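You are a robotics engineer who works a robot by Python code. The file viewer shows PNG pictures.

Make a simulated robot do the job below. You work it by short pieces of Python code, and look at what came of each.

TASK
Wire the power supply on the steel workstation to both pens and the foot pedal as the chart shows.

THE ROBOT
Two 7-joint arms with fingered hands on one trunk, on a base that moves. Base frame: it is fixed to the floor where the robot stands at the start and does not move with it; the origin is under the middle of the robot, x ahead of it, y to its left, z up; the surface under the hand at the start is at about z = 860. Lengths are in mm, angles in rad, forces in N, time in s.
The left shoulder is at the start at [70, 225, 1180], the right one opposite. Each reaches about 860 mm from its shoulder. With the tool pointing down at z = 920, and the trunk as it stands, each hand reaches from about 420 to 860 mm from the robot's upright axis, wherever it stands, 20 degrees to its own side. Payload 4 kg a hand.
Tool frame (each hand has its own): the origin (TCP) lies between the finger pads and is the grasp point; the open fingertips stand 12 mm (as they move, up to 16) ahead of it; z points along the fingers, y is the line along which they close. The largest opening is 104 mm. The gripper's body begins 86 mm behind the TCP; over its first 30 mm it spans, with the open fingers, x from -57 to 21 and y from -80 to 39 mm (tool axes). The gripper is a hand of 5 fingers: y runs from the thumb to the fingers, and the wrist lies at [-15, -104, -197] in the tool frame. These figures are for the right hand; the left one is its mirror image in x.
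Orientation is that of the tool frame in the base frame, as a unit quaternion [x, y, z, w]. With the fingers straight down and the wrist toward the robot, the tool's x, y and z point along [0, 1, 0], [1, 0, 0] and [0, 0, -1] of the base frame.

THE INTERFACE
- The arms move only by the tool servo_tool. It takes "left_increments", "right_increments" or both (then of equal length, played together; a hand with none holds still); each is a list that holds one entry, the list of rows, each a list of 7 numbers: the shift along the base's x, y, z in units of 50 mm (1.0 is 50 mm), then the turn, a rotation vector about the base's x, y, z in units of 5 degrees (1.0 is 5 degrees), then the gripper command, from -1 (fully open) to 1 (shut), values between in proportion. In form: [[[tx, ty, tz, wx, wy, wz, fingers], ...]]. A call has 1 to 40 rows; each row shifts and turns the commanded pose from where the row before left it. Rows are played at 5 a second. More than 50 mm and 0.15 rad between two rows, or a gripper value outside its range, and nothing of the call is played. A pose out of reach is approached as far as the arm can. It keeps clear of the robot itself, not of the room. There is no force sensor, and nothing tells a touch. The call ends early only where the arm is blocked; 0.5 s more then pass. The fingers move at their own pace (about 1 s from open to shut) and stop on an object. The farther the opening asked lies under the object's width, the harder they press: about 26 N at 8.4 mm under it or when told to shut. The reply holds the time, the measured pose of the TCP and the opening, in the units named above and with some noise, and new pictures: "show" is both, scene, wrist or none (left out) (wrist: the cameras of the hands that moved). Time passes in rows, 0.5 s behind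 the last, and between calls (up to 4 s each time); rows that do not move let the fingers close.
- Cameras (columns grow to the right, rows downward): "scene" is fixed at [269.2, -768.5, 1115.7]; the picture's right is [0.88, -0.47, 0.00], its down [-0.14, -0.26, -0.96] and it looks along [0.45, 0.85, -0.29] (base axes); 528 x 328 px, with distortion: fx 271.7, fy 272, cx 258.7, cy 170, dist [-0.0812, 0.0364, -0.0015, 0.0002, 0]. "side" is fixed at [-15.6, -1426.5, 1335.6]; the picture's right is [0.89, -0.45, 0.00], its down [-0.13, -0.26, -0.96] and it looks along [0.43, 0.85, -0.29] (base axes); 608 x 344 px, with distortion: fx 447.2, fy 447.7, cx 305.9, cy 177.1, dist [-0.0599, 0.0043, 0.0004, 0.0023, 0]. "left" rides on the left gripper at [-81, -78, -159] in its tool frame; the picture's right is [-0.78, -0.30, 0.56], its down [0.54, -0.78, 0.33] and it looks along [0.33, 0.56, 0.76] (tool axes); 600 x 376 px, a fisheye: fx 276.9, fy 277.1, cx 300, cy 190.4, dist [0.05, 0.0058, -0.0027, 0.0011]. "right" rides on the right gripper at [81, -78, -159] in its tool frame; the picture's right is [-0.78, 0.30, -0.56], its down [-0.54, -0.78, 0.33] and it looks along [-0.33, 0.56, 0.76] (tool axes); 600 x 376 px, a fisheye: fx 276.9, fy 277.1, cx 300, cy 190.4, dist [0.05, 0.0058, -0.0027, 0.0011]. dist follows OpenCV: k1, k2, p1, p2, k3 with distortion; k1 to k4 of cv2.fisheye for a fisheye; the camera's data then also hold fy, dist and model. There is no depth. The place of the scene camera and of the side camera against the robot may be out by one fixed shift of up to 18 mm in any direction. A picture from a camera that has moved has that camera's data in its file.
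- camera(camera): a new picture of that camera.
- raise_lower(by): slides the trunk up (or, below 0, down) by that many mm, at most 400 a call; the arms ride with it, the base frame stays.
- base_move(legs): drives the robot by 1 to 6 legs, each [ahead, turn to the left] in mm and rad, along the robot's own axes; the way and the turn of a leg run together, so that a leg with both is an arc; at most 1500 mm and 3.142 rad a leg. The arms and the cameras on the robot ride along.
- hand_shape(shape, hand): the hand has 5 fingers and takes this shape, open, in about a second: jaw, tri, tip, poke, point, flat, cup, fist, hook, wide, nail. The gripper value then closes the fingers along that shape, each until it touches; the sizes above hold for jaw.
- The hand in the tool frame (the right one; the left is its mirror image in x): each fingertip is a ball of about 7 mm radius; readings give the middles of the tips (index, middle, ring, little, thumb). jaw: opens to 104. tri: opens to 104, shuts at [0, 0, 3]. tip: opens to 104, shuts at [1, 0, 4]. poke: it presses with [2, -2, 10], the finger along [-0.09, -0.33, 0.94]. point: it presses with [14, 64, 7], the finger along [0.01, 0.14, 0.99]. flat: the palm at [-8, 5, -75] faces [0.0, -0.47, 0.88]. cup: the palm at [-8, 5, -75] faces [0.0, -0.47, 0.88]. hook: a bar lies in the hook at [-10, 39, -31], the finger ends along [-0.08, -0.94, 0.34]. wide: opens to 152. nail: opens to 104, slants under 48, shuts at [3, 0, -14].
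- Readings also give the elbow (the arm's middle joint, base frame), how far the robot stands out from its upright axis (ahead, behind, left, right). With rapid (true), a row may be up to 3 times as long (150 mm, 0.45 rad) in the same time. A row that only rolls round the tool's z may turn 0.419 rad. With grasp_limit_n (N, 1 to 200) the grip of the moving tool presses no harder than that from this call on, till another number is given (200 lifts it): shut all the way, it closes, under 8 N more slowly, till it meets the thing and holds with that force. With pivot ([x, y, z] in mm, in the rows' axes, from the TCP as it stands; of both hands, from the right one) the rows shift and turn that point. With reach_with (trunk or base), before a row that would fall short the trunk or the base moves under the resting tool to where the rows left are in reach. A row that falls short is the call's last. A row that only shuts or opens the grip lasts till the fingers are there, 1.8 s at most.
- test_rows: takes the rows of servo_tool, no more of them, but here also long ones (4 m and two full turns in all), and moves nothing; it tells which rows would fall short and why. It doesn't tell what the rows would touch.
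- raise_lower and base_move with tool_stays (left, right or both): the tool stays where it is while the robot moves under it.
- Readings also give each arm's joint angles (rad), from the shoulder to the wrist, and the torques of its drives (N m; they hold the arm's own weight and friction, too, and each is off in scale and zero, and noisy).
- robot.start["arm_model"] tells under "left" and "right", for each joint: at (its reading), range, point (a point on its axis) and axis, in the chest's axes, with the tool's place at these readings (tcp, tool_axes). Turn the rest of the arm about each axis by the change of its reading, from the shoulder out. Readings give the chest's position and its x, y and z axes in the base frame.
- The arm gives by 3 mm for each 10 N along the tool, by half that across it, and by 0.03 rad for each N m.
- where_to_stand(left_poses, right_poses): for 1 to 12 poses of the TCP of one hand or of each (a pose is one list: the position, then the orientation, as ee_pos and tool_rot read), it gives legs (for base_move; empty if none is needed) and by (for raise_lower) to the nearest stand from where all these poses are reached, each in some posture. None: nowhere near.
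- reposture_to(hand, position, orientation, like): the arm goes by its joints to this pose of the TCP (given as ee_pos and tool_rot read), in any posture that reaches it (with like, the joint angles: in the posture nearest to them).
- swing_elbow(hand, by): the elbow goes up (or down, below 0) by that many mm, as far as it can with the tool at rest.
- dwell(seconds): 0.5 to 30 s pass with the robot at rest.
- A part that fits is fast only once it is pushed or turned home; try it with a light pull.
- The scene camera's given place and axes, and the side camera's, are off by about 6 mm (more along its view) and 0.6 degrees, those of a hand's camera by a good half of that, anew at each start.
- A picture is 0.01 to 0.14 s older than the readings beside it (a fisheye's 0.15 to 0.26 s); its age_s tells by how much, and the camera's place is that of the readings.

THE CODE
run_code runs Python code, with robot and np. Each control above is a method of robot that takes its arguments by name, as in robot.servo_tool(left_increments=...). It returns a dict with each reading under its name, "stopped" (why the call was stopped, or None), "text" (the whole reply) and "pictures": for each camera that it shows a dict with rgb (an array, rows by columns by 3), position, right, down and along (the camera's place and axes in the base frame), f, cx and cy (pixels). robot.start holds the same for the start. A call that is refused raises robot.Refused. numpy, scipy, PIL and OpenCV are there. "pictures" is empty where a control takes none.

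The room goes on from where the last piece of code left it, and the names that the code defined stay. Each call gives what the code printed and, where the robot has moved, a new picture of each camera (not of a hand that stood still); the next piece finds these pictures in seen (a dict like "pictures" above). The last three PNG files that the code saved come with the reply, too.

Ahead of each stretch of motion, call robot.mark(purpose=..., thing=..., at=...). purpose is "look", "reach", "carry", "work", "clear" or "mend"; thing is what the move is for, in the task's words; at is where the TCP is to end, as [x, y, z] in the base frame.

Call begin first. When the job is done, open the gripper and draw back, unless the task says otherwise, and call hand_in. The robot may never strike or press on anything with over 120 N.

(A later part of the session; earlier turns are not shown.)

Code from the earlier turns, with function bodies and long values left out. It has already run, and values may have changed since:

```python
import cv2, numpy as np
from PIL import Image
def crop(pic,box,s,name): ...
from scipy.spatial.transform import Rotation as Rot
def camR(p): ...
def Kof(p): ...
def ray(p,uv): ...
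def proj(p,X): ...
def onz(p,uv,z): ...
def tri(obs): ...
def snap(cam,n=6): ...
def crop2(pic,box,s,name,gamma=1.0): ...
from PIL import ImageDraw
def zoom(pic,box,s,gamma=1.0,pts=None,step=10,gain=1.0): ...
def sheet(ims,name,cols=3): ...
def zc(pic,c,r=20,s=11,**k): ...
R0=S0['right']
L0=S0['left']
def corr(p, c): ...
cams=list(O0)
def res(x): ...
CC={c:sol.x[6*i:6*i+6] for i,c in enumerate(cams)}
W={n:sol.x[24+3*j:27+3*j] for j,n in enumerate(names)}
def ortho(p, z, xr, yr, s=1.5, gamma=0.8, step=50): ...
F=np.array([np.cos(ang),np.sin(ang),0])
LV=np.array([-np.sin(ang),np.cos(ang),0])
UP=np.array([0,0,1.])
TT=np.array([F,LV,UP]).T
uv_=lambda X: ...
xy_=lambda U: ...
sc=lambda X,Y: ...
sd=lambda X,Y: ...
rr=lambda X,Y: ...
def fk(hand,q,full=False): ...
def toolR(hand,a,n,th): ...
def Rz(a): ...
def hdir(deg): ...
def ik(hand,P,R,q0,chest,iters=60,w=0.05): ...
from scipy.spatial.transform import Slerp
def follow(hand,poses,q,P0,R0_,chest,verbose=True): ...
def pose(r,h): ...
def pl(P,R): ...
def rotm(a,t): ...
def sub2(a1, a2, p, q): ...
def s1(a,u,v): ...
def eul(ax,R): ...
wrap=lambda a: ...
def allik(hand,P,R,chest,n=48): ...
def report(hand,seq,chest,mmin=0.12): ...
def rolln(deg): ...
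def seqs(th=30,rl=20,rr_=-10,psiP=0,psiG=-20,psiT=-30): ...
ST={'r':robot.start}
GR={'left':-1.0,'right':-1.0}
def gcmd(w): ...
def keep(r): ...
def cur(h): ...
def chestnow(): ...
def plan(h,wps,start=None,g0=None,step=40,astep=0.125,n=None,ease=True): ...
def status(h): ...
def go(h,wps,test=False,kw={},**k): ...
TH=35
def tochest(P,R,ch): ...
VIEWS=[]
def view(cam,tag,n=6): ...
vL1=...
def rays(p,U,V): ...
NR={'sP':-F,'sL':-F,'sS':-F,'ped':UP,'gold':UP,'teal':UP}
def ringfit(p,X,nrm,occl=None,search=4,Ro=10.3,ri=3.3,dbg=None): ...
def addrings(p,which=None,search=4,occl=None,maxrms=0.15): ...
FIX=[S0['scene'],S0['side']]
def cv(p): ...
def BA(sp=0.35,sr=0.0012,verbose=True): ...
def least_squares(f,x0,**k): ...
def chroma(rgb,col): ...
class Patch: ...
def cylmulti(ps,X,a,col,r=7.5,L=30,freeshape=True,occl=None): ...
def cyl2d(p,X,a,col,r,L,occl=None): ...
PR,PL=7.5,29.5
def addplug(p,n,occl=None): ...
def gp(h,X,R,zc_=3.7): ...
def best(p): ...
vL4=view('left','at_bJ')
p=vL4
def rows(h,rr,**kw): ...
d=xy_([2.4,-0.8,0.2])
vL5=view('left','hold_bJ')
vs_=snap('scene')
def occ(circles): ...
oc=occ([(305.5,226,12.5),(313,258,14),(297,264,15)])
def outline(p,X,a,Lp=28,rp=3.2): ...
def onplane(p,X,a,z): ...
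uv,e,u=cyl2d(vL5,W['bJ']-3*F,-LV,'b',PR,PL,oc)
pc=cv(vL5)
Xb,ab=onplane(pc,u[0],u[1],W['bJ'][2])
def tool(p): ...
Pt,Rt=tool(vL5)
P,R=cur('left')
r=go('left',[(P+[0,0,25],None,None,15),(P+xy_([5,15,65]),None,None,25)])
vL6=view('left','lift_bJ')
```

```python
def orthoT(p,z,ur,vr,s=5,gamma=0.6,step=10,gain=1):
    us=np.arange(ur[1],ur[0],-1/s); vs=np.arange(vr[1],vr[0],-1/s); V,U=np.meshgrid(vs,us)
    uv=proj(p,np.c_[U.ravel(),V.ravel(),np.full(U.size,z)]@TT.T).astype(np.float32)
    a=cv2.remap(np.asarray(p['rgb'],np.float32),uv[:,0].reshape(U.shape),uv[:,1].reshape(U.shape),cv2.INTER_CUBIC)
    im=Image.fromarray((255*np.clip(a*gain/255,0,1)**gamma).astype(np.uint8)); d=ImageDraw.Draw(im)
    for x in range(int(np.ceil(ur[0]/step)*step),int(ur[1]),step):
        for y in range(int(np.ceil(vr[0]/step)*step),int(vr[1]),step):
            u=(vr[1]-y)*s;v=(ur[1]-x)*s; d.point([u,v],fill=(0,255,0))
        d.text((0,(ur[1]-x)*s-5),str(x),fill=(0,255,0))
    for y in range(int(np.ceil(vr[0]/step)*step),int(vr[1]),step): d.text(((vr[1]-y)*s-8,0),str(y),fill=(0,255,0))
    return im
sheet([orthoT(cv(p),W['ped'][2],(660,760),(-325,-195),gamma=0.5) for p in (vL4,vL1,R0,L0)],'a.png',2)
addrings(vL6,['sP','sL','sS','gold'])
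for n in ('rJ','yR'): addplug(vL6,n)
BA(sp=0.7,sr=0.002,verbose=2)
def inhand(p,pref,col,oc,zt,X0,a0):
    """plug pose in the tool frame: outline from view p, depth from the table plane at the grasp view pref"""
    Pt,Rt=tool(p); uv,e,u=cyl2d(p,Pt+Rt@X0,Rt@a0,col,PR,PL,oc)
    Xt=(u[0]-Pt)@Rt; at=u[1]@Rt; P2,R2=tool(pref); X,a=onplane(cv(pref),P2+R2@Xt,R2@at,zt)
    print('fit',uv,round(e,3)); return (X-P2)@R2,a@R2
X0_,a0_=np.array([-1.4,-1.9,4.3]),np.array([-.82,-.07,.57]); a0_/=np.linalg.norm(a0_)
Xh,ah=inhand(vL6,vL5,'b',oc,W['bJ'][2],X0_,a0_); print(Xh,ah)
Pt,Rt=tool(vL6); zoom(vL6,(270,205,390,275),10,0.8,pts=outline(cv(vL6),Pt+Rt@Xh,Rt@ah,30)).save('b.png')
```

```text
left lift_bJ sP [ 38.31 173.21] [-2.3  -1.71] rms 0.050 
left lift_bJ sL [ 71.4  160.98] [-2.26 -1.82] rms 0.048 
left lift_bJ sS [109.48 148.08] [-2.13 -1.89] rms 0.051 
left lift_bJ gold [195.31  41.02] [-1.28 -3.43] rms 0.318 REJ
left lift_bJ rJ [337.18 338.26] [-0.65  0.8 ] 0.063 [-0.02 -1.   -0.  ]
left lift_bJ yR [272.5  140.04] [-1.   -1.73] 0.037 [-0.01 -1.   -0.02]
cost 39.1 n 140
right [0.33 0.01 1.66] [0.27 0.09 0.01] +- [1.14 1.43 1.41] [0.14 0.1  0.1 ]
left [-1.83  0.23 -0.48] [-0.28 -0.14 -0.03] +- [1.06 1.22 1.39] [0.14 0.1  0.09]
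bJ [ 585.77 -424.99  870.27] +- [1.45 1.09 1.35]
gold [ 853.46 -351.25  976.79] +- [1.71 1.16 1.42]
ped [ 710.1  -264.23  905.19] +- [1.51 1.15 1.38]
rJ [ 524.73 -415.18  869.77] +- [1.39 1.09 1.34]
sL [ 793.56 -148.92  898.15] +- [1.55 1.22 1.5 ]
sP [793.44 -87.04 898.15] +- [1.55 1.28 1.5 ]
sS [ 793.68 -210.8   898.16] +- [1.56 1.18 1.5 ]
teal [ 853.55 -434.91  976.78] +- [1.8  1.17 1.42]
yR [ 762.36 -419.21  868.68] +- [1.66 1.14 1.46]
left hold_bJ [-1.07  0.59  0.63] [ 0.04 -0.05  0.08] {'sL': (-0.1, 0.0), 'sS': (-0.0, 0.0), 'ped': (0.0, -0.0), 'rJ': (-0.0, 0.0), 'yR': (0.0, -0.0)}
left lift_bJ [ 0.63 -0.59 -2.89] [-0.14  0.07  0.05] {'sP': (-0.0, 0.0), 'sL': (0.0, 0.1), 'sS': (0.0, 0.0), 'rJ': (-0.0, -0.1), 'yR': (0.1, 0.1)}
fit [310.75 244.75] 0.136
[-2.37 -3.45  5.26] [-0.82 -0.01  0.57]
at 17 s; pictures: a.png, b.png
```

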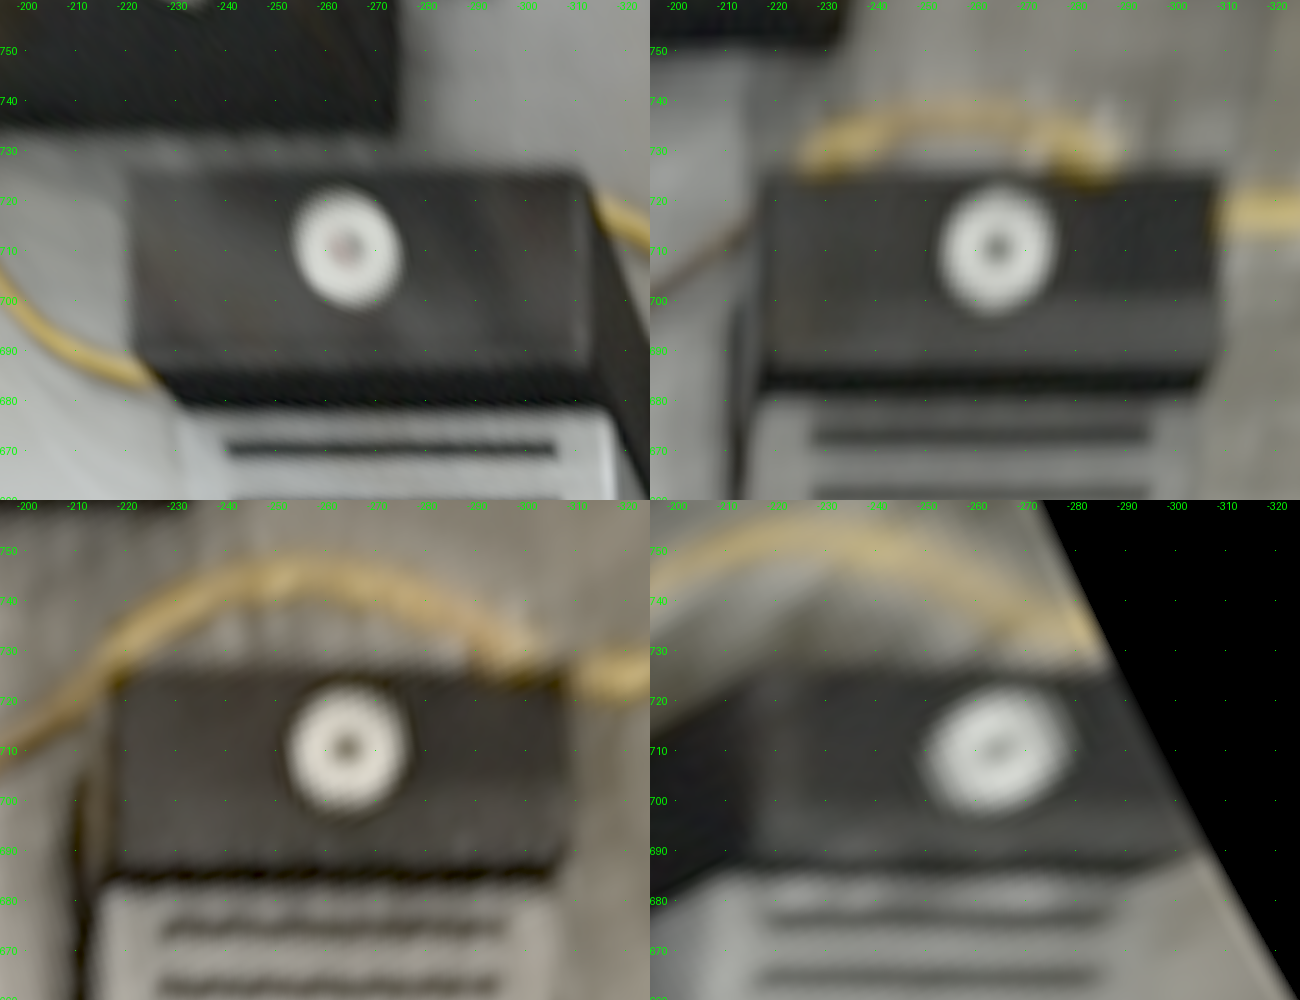

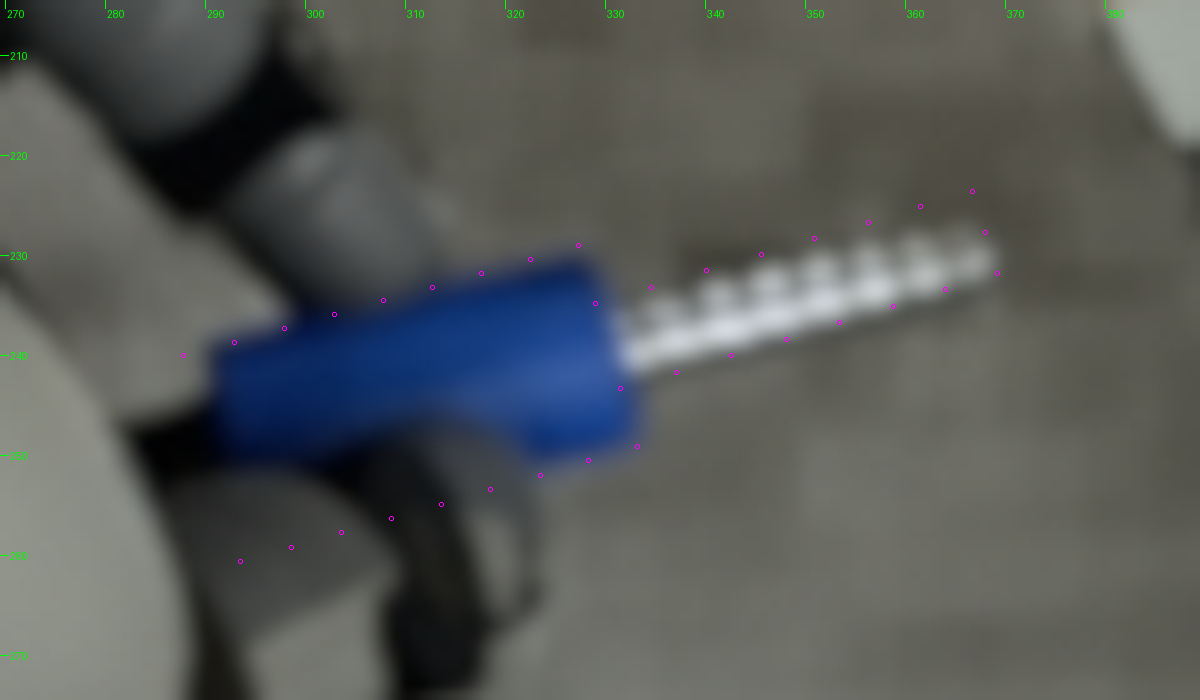

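```python
for p in VIEWS: print(p['cam'],p['tag'],(p['position']-p['tcp'])@p['R'],p['dv'][:3], 'tcp from cam - reading',p['position']-p['R']@[-82 if p['cam']=='left' else 82,-77.8,-158.1]-p['tcp'])
print(seen['left']['position'],vL6['position'],robot.camera(camera='left')['pictures']['left']['position'])
print(robot.camera(camera='left')['text'])
print(np.abs(seen['left']['rgb'].astype(float)-vL6['rgb']).mean())
print(ST['r']['text'])
```

```text
left start [ -81.59  -77.32 -157.9 ] [0.34 0.14 0.11] tcp from cam - reading [ 0.48  0.41 -0.2 ]
right start [  81.68  -77.68 -158.13] [-0.14  0.11  0.52] tcp from cam - reading [ 0.12 -0.32  0.03]
right park0 [  82.69  -78.49 -159.04] [-0.34  0.97 -0.32] tcp from cam - reading [-0.68  0.12  1.16]
left hover0 [ -81.98  -78.36 -158.09] [-0.83 -0.71 -0.65] tcp from cam - reading [-0.47 -0.32 -0.02]
left hover1 [ -81.5   -77.23 -156.75] [ 1.12 -0.3  -0.15] tcp from cam - reading [ 0.65 -0.18 -1.4 ]
right park1 [  81.82  -77.26 -158.8 ] [ 0.39 -0.99 -0.31] tcp from cam - reading [ 0.24 -0.73  0.47]
left pre_bJ [ -82.93  -78.54 -158.09] [0.99 0.12 0.87] tcp from cam - reading [-0.47 -0.96  0.52]
left at_bJ [ -82.27  -77.89 -158.86] [-1.08  0.54  0.81] tcp from cam - reading [-0.16  0.18  0.78]
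left hold_bJ [ -82.13  -76.97 -157.98] [-1.07  0.59  0.63] tcp from cam - reading [ 0.84  0.08 -0.02]
left lift_bJ [ -83.77  -78.52 -158.05] [ 0.63 -0.59 -2.89] tcp from cam - reading [-0.26 -1.62  0.98]
[ 601.3 -217.7 1115. ] [ 601.3 -217.7 1115. ] [ 601.3 -217.7 1115. ]
taken
1.6894570035460994
clock: 17.1
left_ee_pos: [683.3, -215.7, 937.7]
left_tool_rot: [0.567, 0.767, -0.178, 0.243]
left_grip_width: 8.9
left_shape: tip
left_fingertips: [[-0.6, 8.6, 2.9], [7.9, -2.3, -59.3], [25.1, -4.8, -65.2], [37.7, -6.2, -69.9], [0.3, -13.1, 1.3]]
left_joint angles: [1.522, 0.36, -1.817, 1.993, -2.59, 1.466, -0.51]
left_joint torques: [15.49, 0.11, 6.42, 0.67, -0.85, 0.18, -0.12]
left_elbow: [648.4, 160.6, 1162.0]
right_ee_pos: [588.1, -515.3, 1070.7]
right_tool_rot: [0.809, 0.505, 0.255, -0.159]
right_grip_width: 103.5
right_shape: jaw
right_fingertips: [[6.1, 58.1, 3.3], [-10.7, 59.3, 3.2], [-28.7, 58.5, -0.9], [-42.6, 56.5, -19.3], [-0.2, -58.8, 1.8]]
right_joint angles: [1.073, 1.424, -0.894, 1.862, -1.489, 0.913, -2.407]
right_joint torques: [10.6, 5.41, 8.0, 0.01, -0.14, -1.1, 0.14]
right_elbow: [135.7, -592.5, 1163.4]
left joints allow a turn about the tool's z of: [0.349, -5.061]
trunk travel left (down, up): [-677.0, 263.0]
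robot x, y, heading: [180.1, -31.6, -0.317]
stands out: [612.0, 270.0, 387.0, 616.0]
chest position: [181.0, -28.3, 1181.9]
chest axes: [[0.9502, -0.3117, -0.0001], [0.3117, 0.9502, 0.0001], [0.0001, -0.0002, 1.0]]
at 17 s; pictures: none, as the robot has not moved
```

```python
mir=np.diag([-1,1,1.])
Ms=[]
for p in VIEWS:
    M=p['R'].T@camR(p); Ms.append(M if p['cam']=='right' else mir@M@mir)
Mr=Rot.from_matrix(Ms).mean().as_matrix(); print([round(np.degrees(Rot.from_matrix(m@Mr.T).magnitude()),2) for m in Ms])
MOUNT={'right':(np.array([82.1,-77.8,-158.1]),Mr),'left':(np.array([-82.1,-77.8,-158.1]),mir@Mr@mir)}
def fuse(p):
    if p.get('fused') or p['cam'] not in MOUNT: return p
    t,M=MOUNT[p['cam']]; Rc=camR(p)@M.T; R=Rot.from_matrix([Rc,p['R']]).mean([.6,.4]).as_matrix()
    P=(p['tcp']+p['position']-R@t)/2
    p['raw']=(p['tcp'],p['R'],p['position'],camR(p)); p['tcp'],p['R']=P,R; p['position']=P+R@t; p['right'],p['down'],p['along']=(R@M).T; p['fused']=True; p['dv']=np.zeros(6); return p
for p in VIEWS: fuse(p)
def view(cam,tag,n=6):
    p=snap(cam,n); p['cam']=cam; p['tag']=tag
    if cam in('left','right'): p['tcp'],p['R']=cur(cam); p['tips']=np.array(ST['r'][cam+'_fingertips']); fuse(p); VIEWS.append(p)
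    return p
def BA(sp=0.5,sr=0.0015,verbose=2,last=None):
    vs=[p for p in VIEWS if p.get('obs')]; hv=list(vs); vs=vs+FIX
    cnt={}
    for p in vs:
        for n in p['obs']: cnt[n]=cnt.get(n,0)+1
    ns=sorted(n for n in cnt if cnt[n]>1); nv=len(hv); o=24+6*nv
    def unpack(x):
        for i,c in enumerate(cams): CC[c]=x[6*i:6*i+6].copy()
        for i,p in enumerate(hv): p['dv']=x[24+6*i:30+6*i].copy()
        for j,n in enumerate(ns): W[n]=x[o+3*j:o+3+3*j].copy()
    KK=[[n for n in p['obs'] if n in ns] for p in vs]; OB=[np.array([p['obs'][n] for n in k]) for p,k in zip(vs,KK)]
    SS=[np.array([(0.15 if n in NR else 0.4) if p['cam'] in MOUNT else 0.4 for n in k])[:,None] for p,k in zip(vs,KK)]
    def res(x):
        unpack(x); r=[]
        for p,k,ob,s in zip(vs,KK,OB,SS):
            if k: r+=list(((proj(cv(p),[W[n] for n in k])-ob)/s).ravel())
        for c in cams: r+=list(CC[c][:3]/(2.0 if c in MOUNT else 10))+list(CC[c][3:]/(0.004 if c in MOUNT else 0.007))
        for p in hv: r+=list(p['dv'][:3]/sp)+list(p['dv'][3:]/sr)
        r+=list((W['sP']+W['sS']-2*W['sL'])/0.1)+[(W['sP'][2]-W['sS'][2])/0.1,(W['gold'][2]-W['teal'][2])/0.1]
        pz=np.array([W[n][2] for n in ns if n in('bJ','rJ','yJ','bR','rR','yR')]); r+=list((pz-pz.mean())/0.3)
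        return np.array(r)
    x0=np.concatenate([CC[c] for c in cams]+[p['dv'] for p in hv]+[W[n] for n in ns])
    s=least_squares(res,x0,x_scale=np.r_[np.tile([1,1,1,.003,.003,.003],4+nv),np.ones(3*len(ns))],loss='soft_l1',f_scale=2,max_nfev=12); unpack(s.x)
    print('cost',round(s.cost,1),'n',len(s.fun)-len(s.x))
    for i,c in enumerate(cams[:2]): print(c,CC[c][:3],np.degrees(CC[c][3:]))
    print({n:tuple(np.round(uv_(W[n]),1).tolist()) for n in ns})
    for p in hv[-verbose:]: print(p['cam'],p['tag'],uv_(p['dv'][:3]),np.degrees(p['dv'][3:]),{n:tuple(np.round(proj(cv(p),W[n])-p['obs'][n],1).tolist()) for n in p['obs'] if n in ns})
BA(verbose=20)
def byline(p,pref,zt,uvc,uvt,Lt):
    """plug from two picture points on its axis (body centre, pin tip), both on the plane z=zt at the grasp view"""
    pc=cv(pref); A=onz(pc,uvc,zt); B=onz(pc,uvt,zt); P2,R2=tool(pref); a=(B-A)/np.linalg.norm(B-A)
    print('len',np.linalg.norm(B-A),'dir',uv_(a)); return (A-P2)@R2,a@R2,(B-P2)@R2
Xh,ah,Th=byline(vL6,vL5,W['bJ'][2],(310.7,244.3),(369.2,229.8),45); print(Xh,ah,Th)
Pt,Rt=tool(vL6); zoom(vL6,(270,205,390,275),10,0.8,pts=outline(cv(vL6),Pt+Rt@Xh,Rt@ah,30)).save('b.png')
```

```text
[np.float64(0.12), np.float64(0.08), np.float64(0.13), np.float64(0.1), np.float64(0.14), np.float64(0.09), np.float64(0.23), np.float64(0.16), np.float64(0.13), np.float64(0.05)]
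cost 53.0 n 143
right [0.04 0.22 1.51] [0.29 0.07 0.01]
left [-2.05  0.07 -0.3 ] [-0.34 -0.18 -0.03]
{'bJ': (586.2, -424.7, 869.6), 'gold': (853.8, -350.8, 976.7), 'ped': (710.4, -263.8, 905.0), 'rJ': (525.0, -414.9, 869.5), 'sL': (793.7, -148.4, 898.0), 'sP': (793.6, -86.5, 898.0), 'sS': (793.8, -210.3, 898.0), 'teal': (853.9, -434.5, 976.7), 'yR': (761.6, -418.6, 869.3)}
left start [0.31 0.09 0.06] [-0.01 -0.04  0.14] {'sP': (0.1, 0.1), 'sL': (-0.0, -0.1), 'sS': (-0.0, 0.0), 'ped': (-0.1, -0.0)}
right start [0.01 0.11 0.28] [ 0.07 -0.02  0.  ] {'sP': (-0.1, 0.0), 'sL': (0.0, -0.1), 'sS': (0.0, -0.1), 'ped': (0.1, 0.0), 'gold': (-0.0, -0.1), 'teal': (-0.1, 0.2), 'bJ': (0.0, 0.3), 'rJ': (0.1, 0.0), 'yR': (0.0, 0.1)}
right park0 [-0.19  0.82 -0.29] [-0.02  0.06  0.06] {'sP': (0.0, 0.0), 'sL': (0.0, -0.0), 'sS': (0.1, 0.0), 'ped': (-0.0, 0.0), 'gold': (0.0, 0.0), 'teal': (-0.1, -0.1), 'bJ': (-0.2, 0.2), 'rJ': (-0.4, 0.1), 'yR': (-0.1, 0.3)}
left hover0 [-0.9  -0.34 -0.66] [-0.01  0.14 -0.2 ] {'sP': (0.0, -0.0), 'sL': (0.0, 0.0), 'sS': (-0.0, 0.0), 'ped': (-0.0, 0.0), 'gold': (0.0, 0.0), 'bJ': (-0.1, 0.2), 'rJ': (0.1, 0.1), 'yR': (0.2, 0.3)}
left hover1 [ 0.55 -0.59 -0.52] [-0.06  0.02 -0.06] {'sP': (-0.0, -0.1), 'sL': (0.0, 0.0), 'sS': (0.1, 0.0), 'gold': (0.0, 0.1), 'bJ': (-0.1, -0.6)}
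right park1 [ 0.03 -0.87 -0.08] [-0.06 -0.05 -0.06] {'ped': (-0.0, 0.1), 'teal': (0.1, -0.1), 'bJ': (0.4, -0.1), 'rJ': (0.4, -0.2), 'yR': (-0.5, 0.2)}
left pre_bJ [ 0.49 -0.05  0.82] [ 0.06 -0.06  0.05] {'sP': (-0.0, -0.0), 'sL': (-0.0, 0.0), 'sS': (-0.0, -0.0), 'ped': (-0.0, 0.1), 'bJ': (-0.1, -0.1), 'rJ': (0.2, -0.1), 'yR': (-0.0, -0.3)}
left at_bJ [-0.42  1.04  1.2 ] [ 0.11 -0.06 -0.03] {'sL': (-0.0, 0.0), 'sS': (-0.0, -0.0), 'ped': (0.0, -0.1), 'bJ': (0.0, 0.2), 'rJ': (-0.2, 0.4), 'yR': (-0.1, -0.3)}
left hold_bJ [-0.11  0.72  0.7 ] [ 0.05 -0.05  0.08] {'sL': (-0.0, 0.0), 'sS': (-0.1, 0.0), 'ped': (0.0, -0.0), 'rJ': (-0.1, 0.1), 'yR': (-0.0, -0.3)}
left lift_bJ [ 0.05 -1.26 -1.96] [-0.21  0.06  0.  ] {'sP': (-0.0, 0.0), 'sL': (0.0, 0.0), 'sS': (0.1, 0.0), 'rJ': (0.0, -0.5), 'yR': (0.1, 0.2)}
len 44.753036634730364 dir [-0.05 -1.    0.  ]
[-0.51 -2.54  4.84] [-0.82 -0.06  0.57] [-37.1   -5.1   30.48]
at 17 s; pictures: b.png
```

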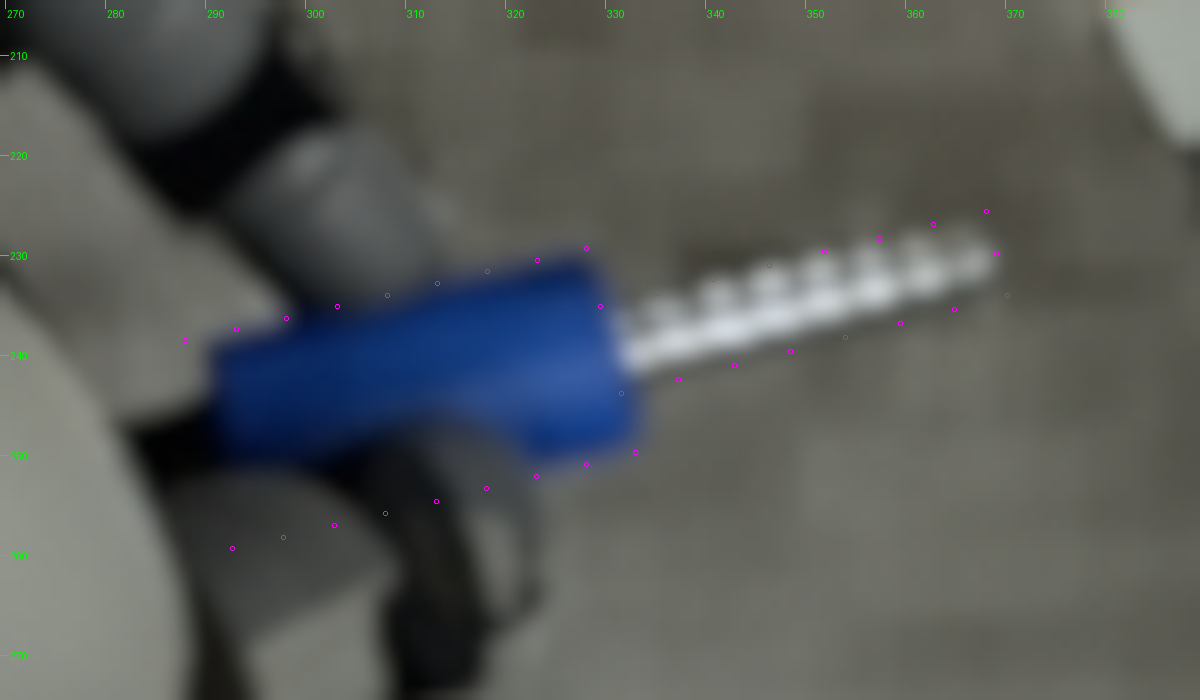

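```python
for p in VIEWS: p['sp']=0.4 if p['tag'] in('start','hold_bJ') else 1.5
def BA(sr=0.0012,verbose=2):
    vs=[p for p in VIEWS if p.get('obs')]; hv=list(vs); vs=vs+FIX
    cnt={}
    for p in vs:
        for n in p['obs']: cnt[n]=cnt.get(n,0)+1
    ns=sorted(n for n in cnt if cnt[n]>1); nv=len(hv); o=24+6*nv
    def unpack(x):
        for i,c in enumerate(cams): CC[c]=x[6*i:6*i+6].copy()
        for i,p in enumerate(hv): p['dv']=x[24+6*i:30+6*i].copy()
        for j,n in enumerate(ns): W[n]=x[o+3*j:o+3+3*j].copy()
    KK=[[n for n in p['obs'] if n in ns] for p in vs]; OB=[np.array([p['obs'][n] for n in k]) for p,k in zip(vs,KK)]
    SS=[np.array([(0.15 if n in NR else 0.4) if p['cam'] in MOUNT else 0.4 for n in k])[:,None] for p,k in zip(vs,KK)]
    cache={}
    def res(x):
        unpack(x); r=[]
        for i,(p,k,ob,s) in enumerate(zip(vs,KK,OB,SS)):
            if k:
                X=np.array([W[n] for n in k]); key=(i,X.tobytes(),CC[p['cam']].tobytes(),p['dv'].tobytes() if 'dv' in p else 0)
                if key not in cache: cache[key]=list(((proj(cv(p),X)-ob)/s).ravel())
                r+=cache[key]
        for c in cams: r+=list(CC[c][:3]/(2.0 if c in MOUNT else 10))+list(CC[c][3:]/(0.004 if c in MOUNT else 0.007))
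        for p in hv: r+=list(p['dv'][:3]/p.get('sp',0.4))+list(p['dv'][3:]/(sr if p.get('sp',.4)<1 else 0.003))
        r+=list((W['sP']+W['sS']-2*W['sL'])/0.1)+[(W['sP'][2]-W['sS'][2])/0.1,(W['gold'][2]-W['teal'][2])/0.1]
        pz=np.array([W[n][2] for n in ns if n in('bJ','rJ','yJ','bR','rR','yR')]); r+=list((pz-pz.mean())/0.3)
        return np.array(r)
    x0=np.concatenate([CC[c] for c in cams]+[p['dv'] for p in hv]+[W[n] for n in ns])
    s=least_squares(res,x0,x_scale=np.r_[np.tile([1,1,1,.003,.003,.003],4+nv),np.ones(3*len(ns))],loss='soft_l1',f_scale=2,max_nfev=12); unpack(s.x)
    print('cost',round(s.cost,1),'n',len(s.fun)-len(s.x))
    for i,c in enumerate(cams[:2]): print(c,CC[c][:3],np.degrees(CC[c][3:]))
    print({n:tuple(np.round(uv_(W[n]),1).tolist()) for n in ns})
    for p in hv[-verbose:]: print(p['cam'],p['tag'],uv_(p['dv'][:3]),np.degrees(p['dv'][3:]),{n:tuple(np.round(proj(cv(p),W[n])-p['obs'][n],1).tolist()) for n in p['obs'] if n in ns})
BA(verbose=6)
def go(h,wps,test=False,kw={},settle=2,**k):
    rr=plan(h,wps,**k); rr+=[[0.]*6+[rr[-1][6]]]*settle
    if test: print(len(rr),robot.test_rows(**{h+'_increments':[rr]})['text']); return
    r=keep(robot.servo_tool(**{h+'_increments':[rr]},**kw)); GR[h]=rr[-1][6]; status(h)
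    P,R=cur(h); Rt=[w[1] for w in wps if w[1] is not None]
    print('  miss',uv_(P-wps[-1][0]),np.degrees(uv_(Rot.from_matrix(R@Rt[-1].T).as_rotvec())) if Rt else '')
    return r
def alignR(Rn,ah,a):
    v=Rn@ah; ax=np.cross(v,a); return Rot.from_rotvec(ax/(np.linalg.norm(ax)+1e-12)*np.arccos(np.clip(v@a,-1,1))).as_matrix()@Rn
Xh,ah,Th=byline(vL6,vL5,W['bJ'][2],(310.7,244.3),(369.2,229.8),45); print(Xh,ah,Th)
FF=np.cross(W['sP']-W['sS'],UP); FF/=np.linalg.norm(FF); print(uv_(FF))
RS=alignR(toolR('left',F,rolln(15),TH),ah,FF)
Pw=W['sS']-14*F+22*UP-RS@Th
P,R=cur('left'); Rm=Slerp([0,1],Rot.from_matrix([R,RS]))
wps=[(xy_([640,-320,965]),Rm(.45).as_matrix(),None),(xy_([700,-235,952]),Rm(.88).as_matrix(),None),(Pw,RS,None,20)]
go('left',wps,test=True)
```

```text
cost 23.5 n 143
right [ 1.02 -0.05  1.25] [ 0.23  0.02 -0.01]
left [-1.44  0.16 -0.38] [-0.33 -0.24 -0.1 ]
{'bJ': (586.1, -425.7, 868.9), 'gold': (853.5, -351.6, 976.1), 'ped': (710.2, -264.6, 904.5), 'rJ': (524.8, -415.9, 868.8), 'sL': (793.5, -149.1, 897.4), 'sP': (793.4, -87.2, 897.4), 'sS': (793.7, -211.0, 897.4), 'teal': (854.0, -435.4, 976.1), 'yR': (761.7, -419.5, 868.6)}
left hover1 [ 1.13 -1.43 -1.45] [ 0.    0.07 -0.04] {'sP': (-0.0, -0.1), 'sL': (-0.0, 0.0), 'sS': (0.0, 0.0), 'gold': (0.0, 0.0), 'bJ': (-0.0, -0.3)}
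right park1 [ 0.34 -2.49 -0.38] [-0.07 -0.07  0.02] {'ped': (-0.0, 0.0), 'teal': (0.0, -0.0), 'bJ': (0.2, -0.1), 'rJ': (0.2, -0.2), 'yR': (-0.6, 0.3)}
left pre_bJ [ 0.52 -0.55  0.45] [ 0.02 -0.08 -0.01] {'sP': (-0.0, -0.1), 'sL': (0.0, 0.0), 'sS': (0.0, -0.0), 'ped': (-0.0, 0.1), 'bJ': (-0.1, -0.1), 'rJ': (0.2, -0.1), 'yR': (0.0, -0.2)}
left at_bJ [-0.57  0.61  0.99] [ 0.05 -0.05 -0.12] {'sL': (-0.0, 0.0), 'sS': (-0.0, 0.0), 'ped': (0.0, -0.1), 'bJ': (0.1, 0.1), 'rJ': (-0.1, 0.1), 'yR': (-0.1, -0.2)}
left hold_bJ [-0.1   0.24  0.31] [ 0.03 -0.02  0.02] {'sL': (-0.0, 0.0), 'sS': (-0.0, 0.0), 'ped': (0.0, -0.0), 'rJ': (-0.0, 0.1), 'yR': (-0.0, -0.2)}
left lift_bJ [ 0.29 -2.01 -2.99] [-0.13  0.06 -0.  ] {'sP': (-0.0, -0.0), 'sL': (0.0, 0.0), 'sS': (0.0, 0.0), 'rJ': (-0.0, -0.1), 'yR': (0.1, 0.0)}
len 44.8555475444638 dir [-0.05 -1.    0.  ]
[-0.7  -2.58  5.42] [-0.82 -0.06  0.57] [-37.37  -5.07  31.13]
[1. 0. 0.]
18 every row is in reach
left fingertips at the last pose, as now bent (base frame): [[761.0, 20.0, 919.0], [720.0, 7.0, 966.0], [705.0, -3.0, 962.0], [694.0, -9.0, 960.0], [767.0, 0.0, 925.0]]
at 17 s; pictures: scene, side
```

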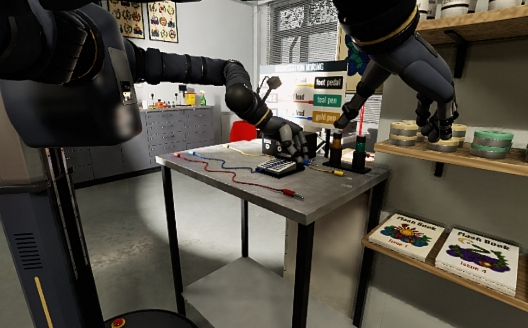

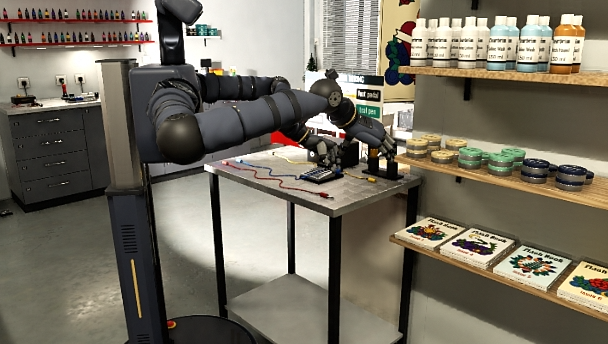

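```python
wps=[(xy_([605,-320,960]),Rm(.3).as_matrix(),None),(xy_([640,-245,958]),Rm(.62).as_matrix(),None),(xy_([690,-212,945]),Rm(.9).as_matrix(),None),(Pw,RS,None,20)]
r=go('left',wps)
vL7=view('left','pre_S1')
Pt,Rt=tool(vL7); zoom(vL7,(270,185,410,285),9,0.8,pts=list(outline(cv(vL7),Pt+Rt@Xh,Rt@ah,30))+[proj(cv(vL7),W['sS'])]).save('b.png')
```

```text
left uv [ 732.31 -209.53  922.1 ] w 8.7 q [ 1.71  0.48 -2.02  1.76 -1.81  1.76  0.65] elb [ 673.    4. 1217.] chest z 1184.3 t 20.8
  miss [ 1.32 -1.71 -0.63] [ 0.02 -0.03 -0.37]
at 21 s; pictures: scene, left, side, b.png
```

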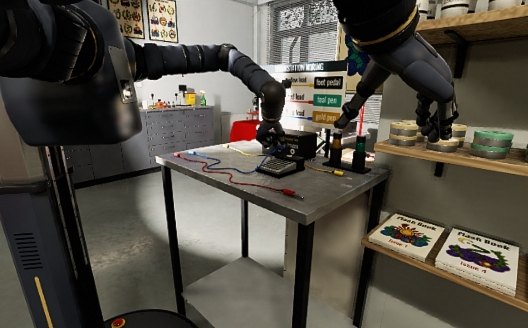

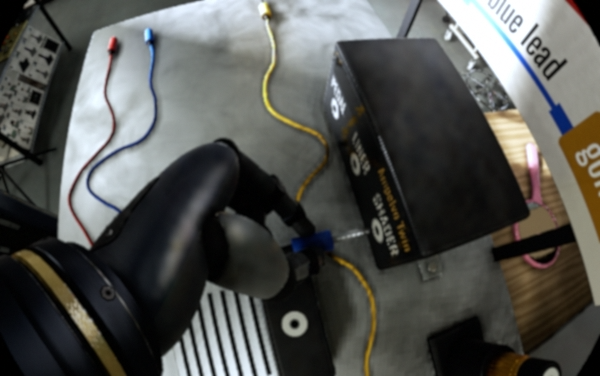

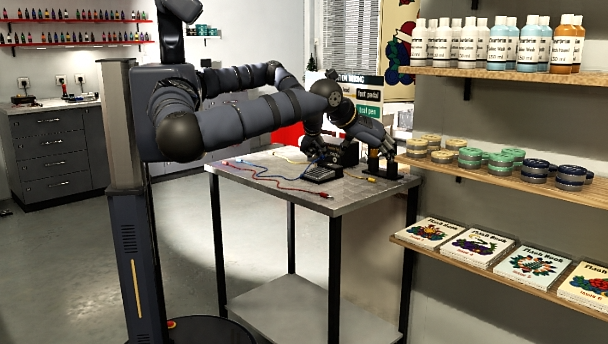

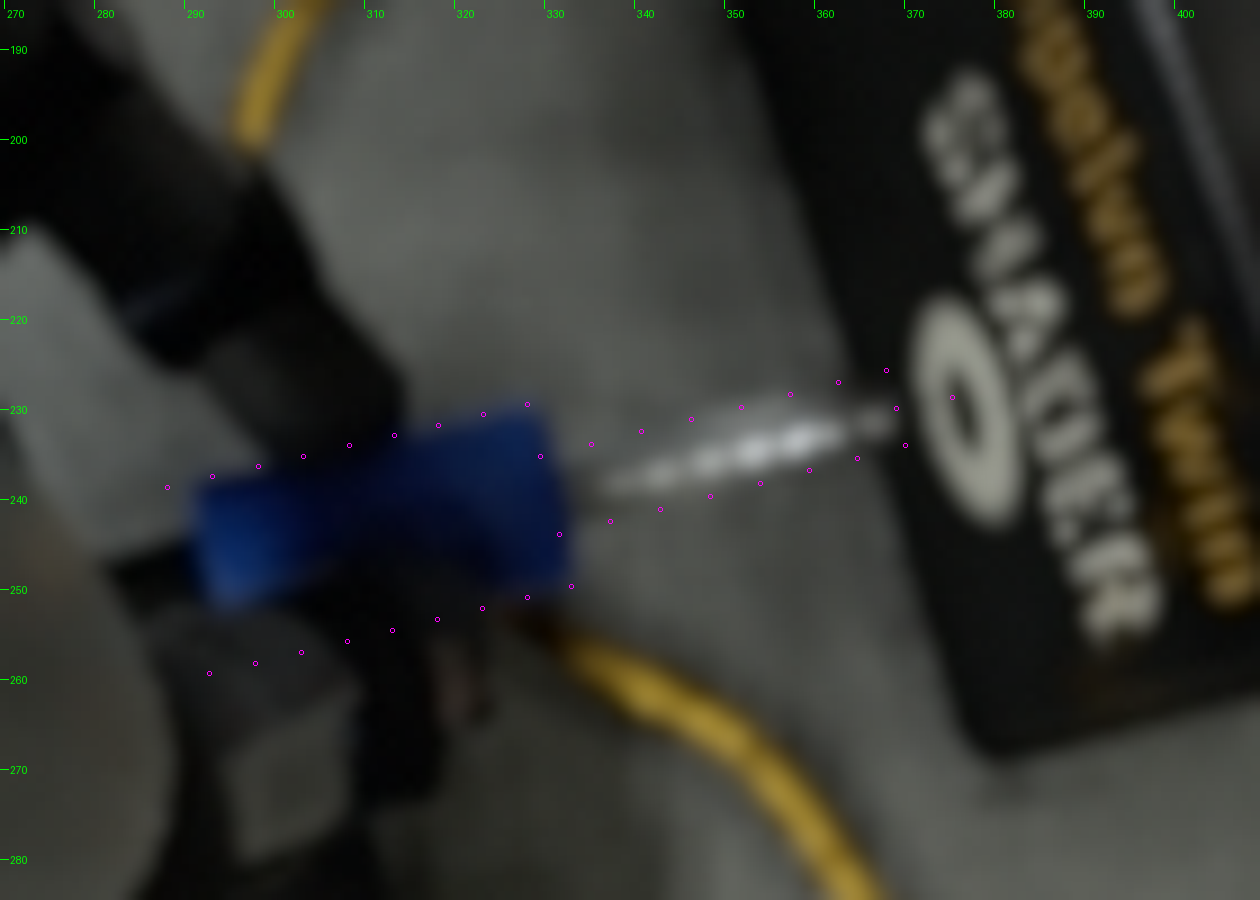

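```python
addrings(vL7,['sP','sL','sS','ped'],maxrms=0.2)
BA(verbose=4)
Xh,ah,Th=byline(vL6,vL5,W['bJ'][2],(310.7,244.3),(369.2,230.0),45); print(Xh,ah,Th)
Pt,Rt=tool(vL7); print('tip-socket',uv_(Pt+Rt@Th-W['sS']),'axis',uv_(Rt@ah))
vs_=view('scene','x'); vd_=view('side','x')
sheet([zoom(vs_,(265,130,305,165),16,0.6,pts=proj(cv(vs_),[Pt+Rt@Xh,Pt+Rt@Th,W['sS']])),zoom(vd_,(305,135,345,170),16,0.6,pts=proj(cv(vd_),[Pt+Rt@Xh,Pt+Rt@Th,W['sS']]))],'a.png',2)
```

```text
left pre_S1 sP [334.47 107.98] [1.35 0.73] rms 0.061 
left pre_S1 sL [354.92 163.6 ] [1.7  1.25] rms 0.096 
left pre_S1 sS [376.93 230.19] [1.59 1.5 ] rms 0.062 
left pre_S1 ped [294.15 323.61] [1.99 1.66] rms 0.104 
cost 25.3 n 151
right [ 1.11 -0.76  1.75] [0.24 0.03 0.01]
left [-1.64 -0.94  0.15] [-0.35 -0.24 -0.09]
{'bJ': (587.1, -425.9, 869.0), 'gold': (854.4, -351.8, 976.3), 'ped': (711.2, -264.8, 904.6), 'rJ': (525.8, -416.1, 868.9), 'sL': (794.4, -149.4, 897.7), 'sP': (794.3, -87.4, 897.7), 'sS': (794.5, -211.4, 897.7), 'teal': (854.8, -435.6, 976.3), 'yR': (762.6, -419.7, 868.8)}
left at_bJ [-0.73  0.53  0.93] [ 0.06 -0.05 -0.12] {'sL': (-0.0, 0.0), 'sS': (-0.0, 0.0), 'ped': (0.0, -0.1), 'bJ': (0.1, 0.2), 'rJ': (-0.1, 0.1), 'yR': (-0.1, -0.2)}
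left hold_bJ [-0.22  0.18  0.26] [ 0.03 -0.02  0.02] {'sL': (-0.0, -0.0), 'sS': (-0.0, 0.0), 'ped': (0.0, -0.0), 'rJ': (-0.0, 0.2), 'yR': (0.0, -0.2)}
left lift_bJ [ 0.15 -2.12 -3.05] [-0.12  0.06  0.  ] {'sP': (-0.0, -0.0), 'sL': (0.0, 0.0), 'sS': (0.0, 0.0), 'rJ': (-0.1, -0.1), 'yR': (0.2, 0.0)}
left pre_S1 [-0.08  0.14 -0.01] [-0.02 -0.   -0.01] {'sP': (0.1, 0.1), 'sL': (-0.1, -0.1), 'sS': (0.1, -0.0), 'ped': (-0.0, 0.0)}
len 44.792278645620776 dir [-0.06 -1.    0.  ]
[-0.9  -1.42  5.34] [-0.82 -0.06  0.57] [-37.51  -4.08  31.01]
tip-socket [-14.13  -1.15  21.4 ] axis [ 1.   -0.01  0.  ]
at 21 s; pictures: a.png
```

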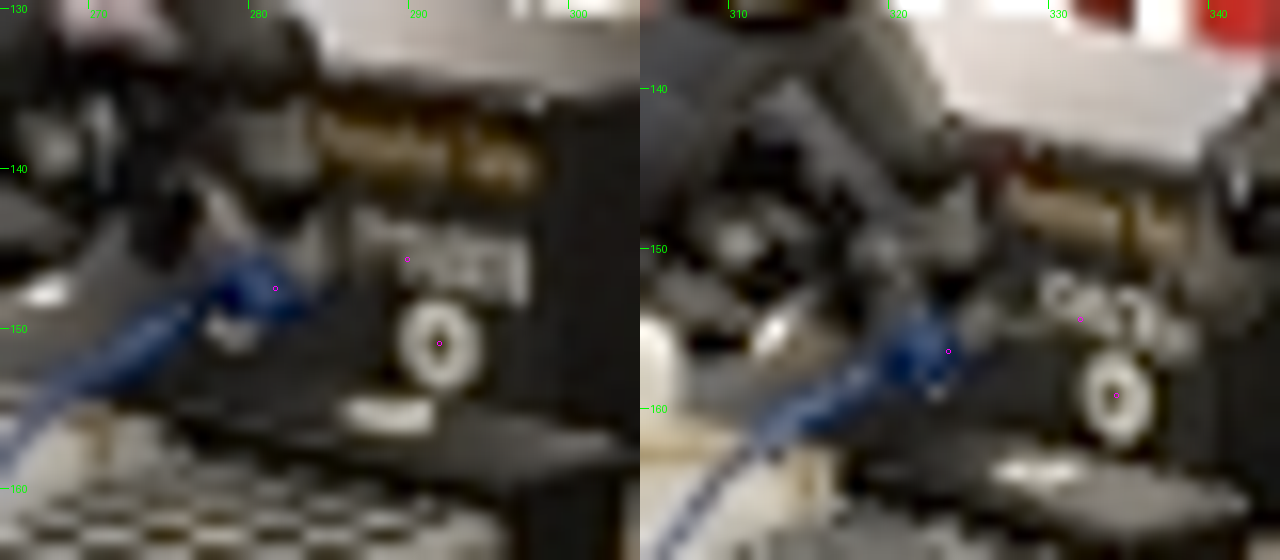

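```python
def tipto(h,p,Th,ah,target,a,via=(),step=8,**k):
    Pt,Rt=tool(p); R=alignR(Rt,ah,a)
    return go(h,[(v-R@Th,R,None,step) for v in via]+[(target-R@Th,R,None,step)],start=(Pt,Rt),**k)
r=tipto('left',vL7,Th,ah,W['sS']-5*F,F,via=[W['sS']-7*F+9*UP])
vL8=view('left','pre_S2')
Pt,Rt=tool(vL8); zoom(vL8,(280,195,410,275),10,0.7,pts=list(outline(cv(vL8),Pt+Rt@Xh,Rt@ah,30))+[proj(cv(vL8),W['sS'])]).save('b.png')
addrings(vL8,['sP','sL','sS','ped'],maxrms=0.2,occl=lambda u,v:(abs(v-230)<7)&(u<374)&(u>330))
BA()
Xh,ah,Th=byline(vL6,vL5,W['bJ'][2],(310.7,244.3),(369.2,230.0),45)
Pt,Rt=tool(vL8); print('tip-socket',uv_(Pt+Rt@Th-W['sS']),'axis',uv_(Rt@ah))
vs_=view('scene','x'); vd_=view('side','x')
sheet([zoom(vs_,(265,130,305,165),16,0.6,pts=proj(cv(vs_),[Pt+Rt@Xh,Pt+Rt@Th,W['sS']])),zoom(vd_,(305,135,345,170),16,0.6,pts=proj(cv(vd_),[Pt+Rt@Xh,Pt+Rt@Th,W['sS']]))],'a.png',2)
```

```text
left uv [ 740.27 -207.77  903.  ] w 8.3 q [ 1.67  0.47 -2.04  1.72 -1.84  1.73  0.64] elb [ 675.    4. 1206.] chest z 1184.3 t 22.3
  miss [-0.58  1.45  1.89] [-0.04  0.03 -0.07]
left pre_S2 sP [330.5   97.65] [-0.44 -1.04] rms 0.067 
left pre_S2 sL [352.12 156.74] [-0.05 -1.06] rms 0.107 
left pre_S2 sS [375.82 229.75] [-0.03 -0.92] rms 0.091 
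left pre_S2 ped [282.27 332.19] [-0.19 -0.8 ] rms 0.113 
cost 27.7 n 159
right [ 1.24 -0.85  1.5 ] [ 0.25  0.02 -0.01]
left [-1.43 -0.81  0.23] [-0.34 -0.28 -0.1 ]
{'bJ': (587.2, -425.9, 868.9), 'gold': (854.7, -351.7, 976.4), 'ped': (711.4, -264.6, 904.6), 'rJ': (525.9, -416.1, 868.8), 'sL': (794.5, -149.2, 897.8), 'sP': (794.3, -87.2, 897.8), 'sS': (794.6, -211.1, 897.8), 'teal': (855.2, -435.5, 976.4), 'yR': (762.9, -419.6, 868.7)}
left pre_S1 [-0.05  0.4   0.18] [-0.   -0.01  0.01] {'sP': (0.0, 0.1), 'sL': (-0.1, -0.1), 'sS': (0.1, -0.0), 'ped': (-0.0, 0.0)}
left pre_S2 [ 0.05 -0.34 -0.33] [-0.02  0.   -0.03] {'sP': (0.2, 0.1), 'sL': (-0.1, 0.0), 'sS': (-0.0, -0.0), 'ped': (0.0, 0.0)}
len 44.7966685417518 dir [-0.06 -1.    0.  ]
tip-socket [-5.62  0.83  1.44] axis [1. 0. 0.]
at 22 s; pictures: scene, left, side, b.png, a.png
```

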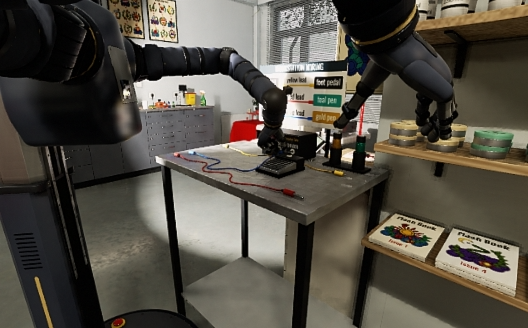

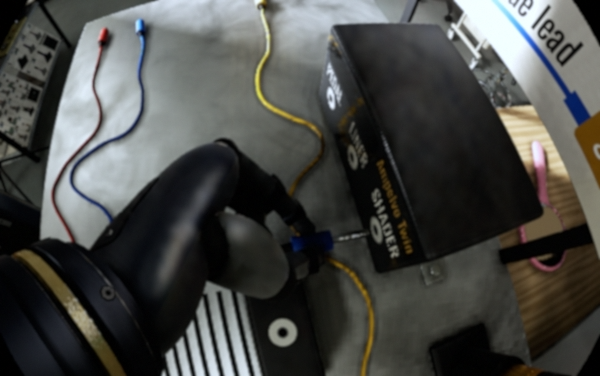

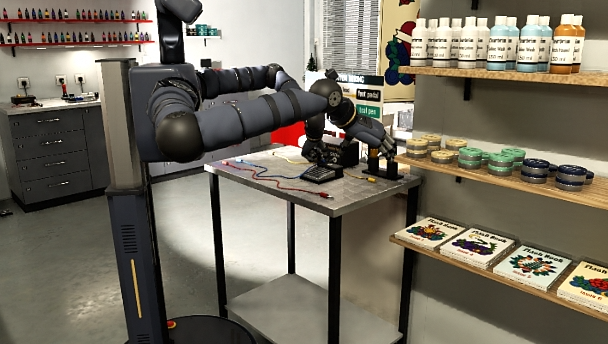

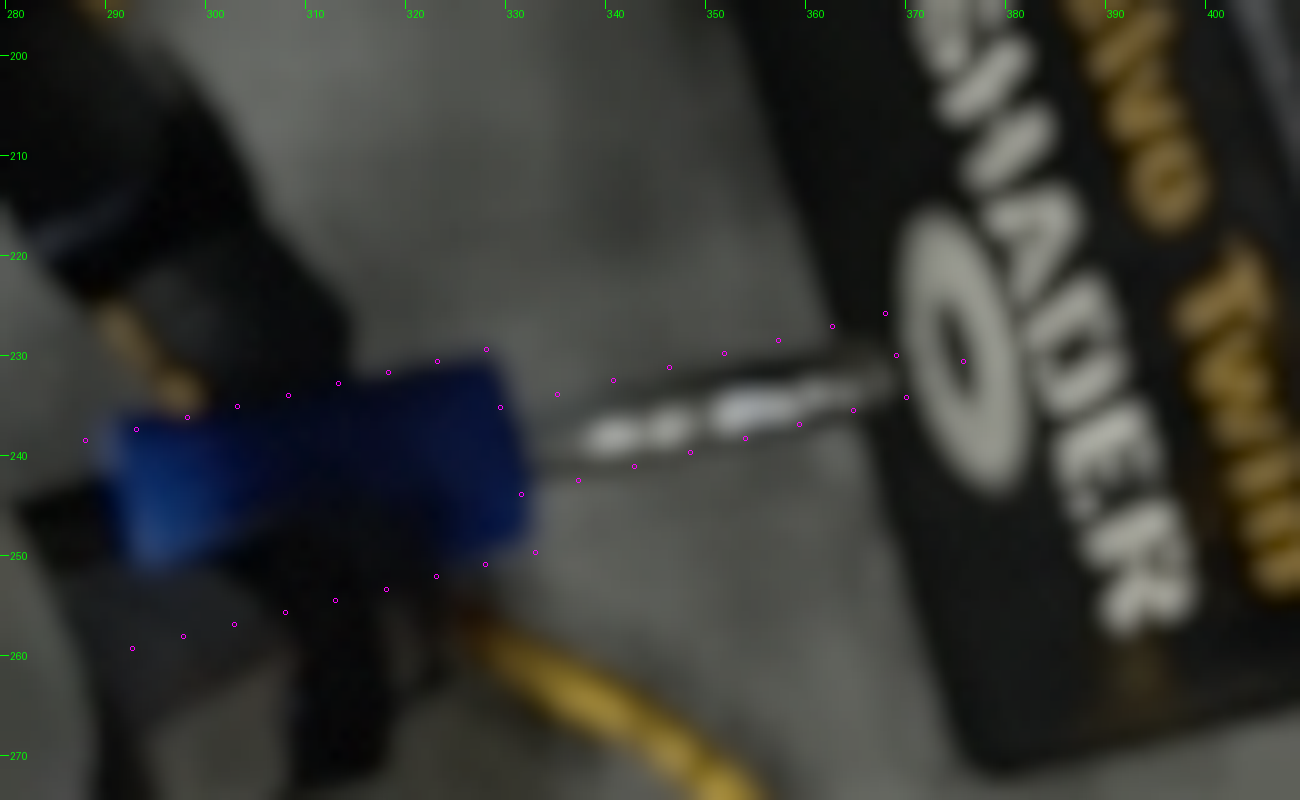

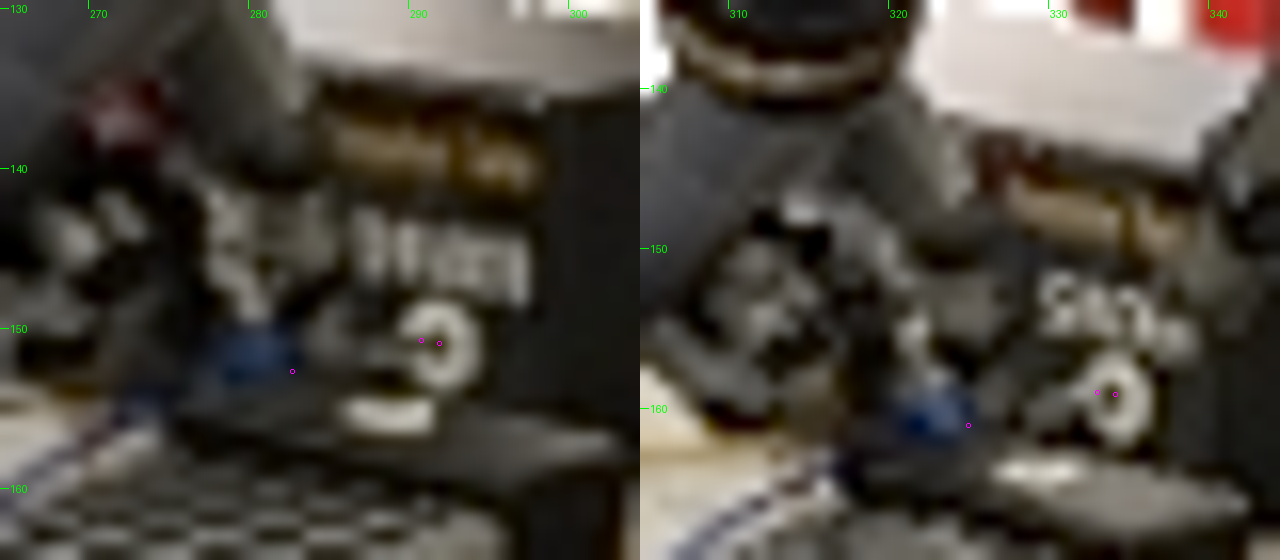

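```python
pedc=[xy_([726.5,v,904.6]) for v in (-219,-230,-240,-250,-260)]+[xy_([u,-219,904.6]) for u in (716,706,696,686)]
Pt,Rt=tool(vL8); ol=outline(cv(vL8),Pt+Rt@Xh,Rt@ah,30)
sheet([zoom(vL7,(265,205,395,295),10,0.5,gain=1.5,pts=ol),zoom(vL8,(265,205,395,295),10,0.5,gain=1.5,pts=list(ol)+list(proj(cv(vL8),pedc)))],'a.png',1)
print(ST['r']['left_fingertips'],ST['r']['left_joint torques'])
vR3=view('right','park2'); zoom(vR3,(0,150,100,280),8,0.6).save('b.png')
```

```text
[[-2.2, 10.1, 4.7], [7.9, -2.3, -59.3], [24.9, -3.8, -65.8], [37.7, -6.2, -69.9], [-1.3, -12.2, 1.8]] [15.82, -1.34, 5.69, -0.44, -0.42, 0.01, -0.15]
at 22 s; pictures: a.png, b.png
```

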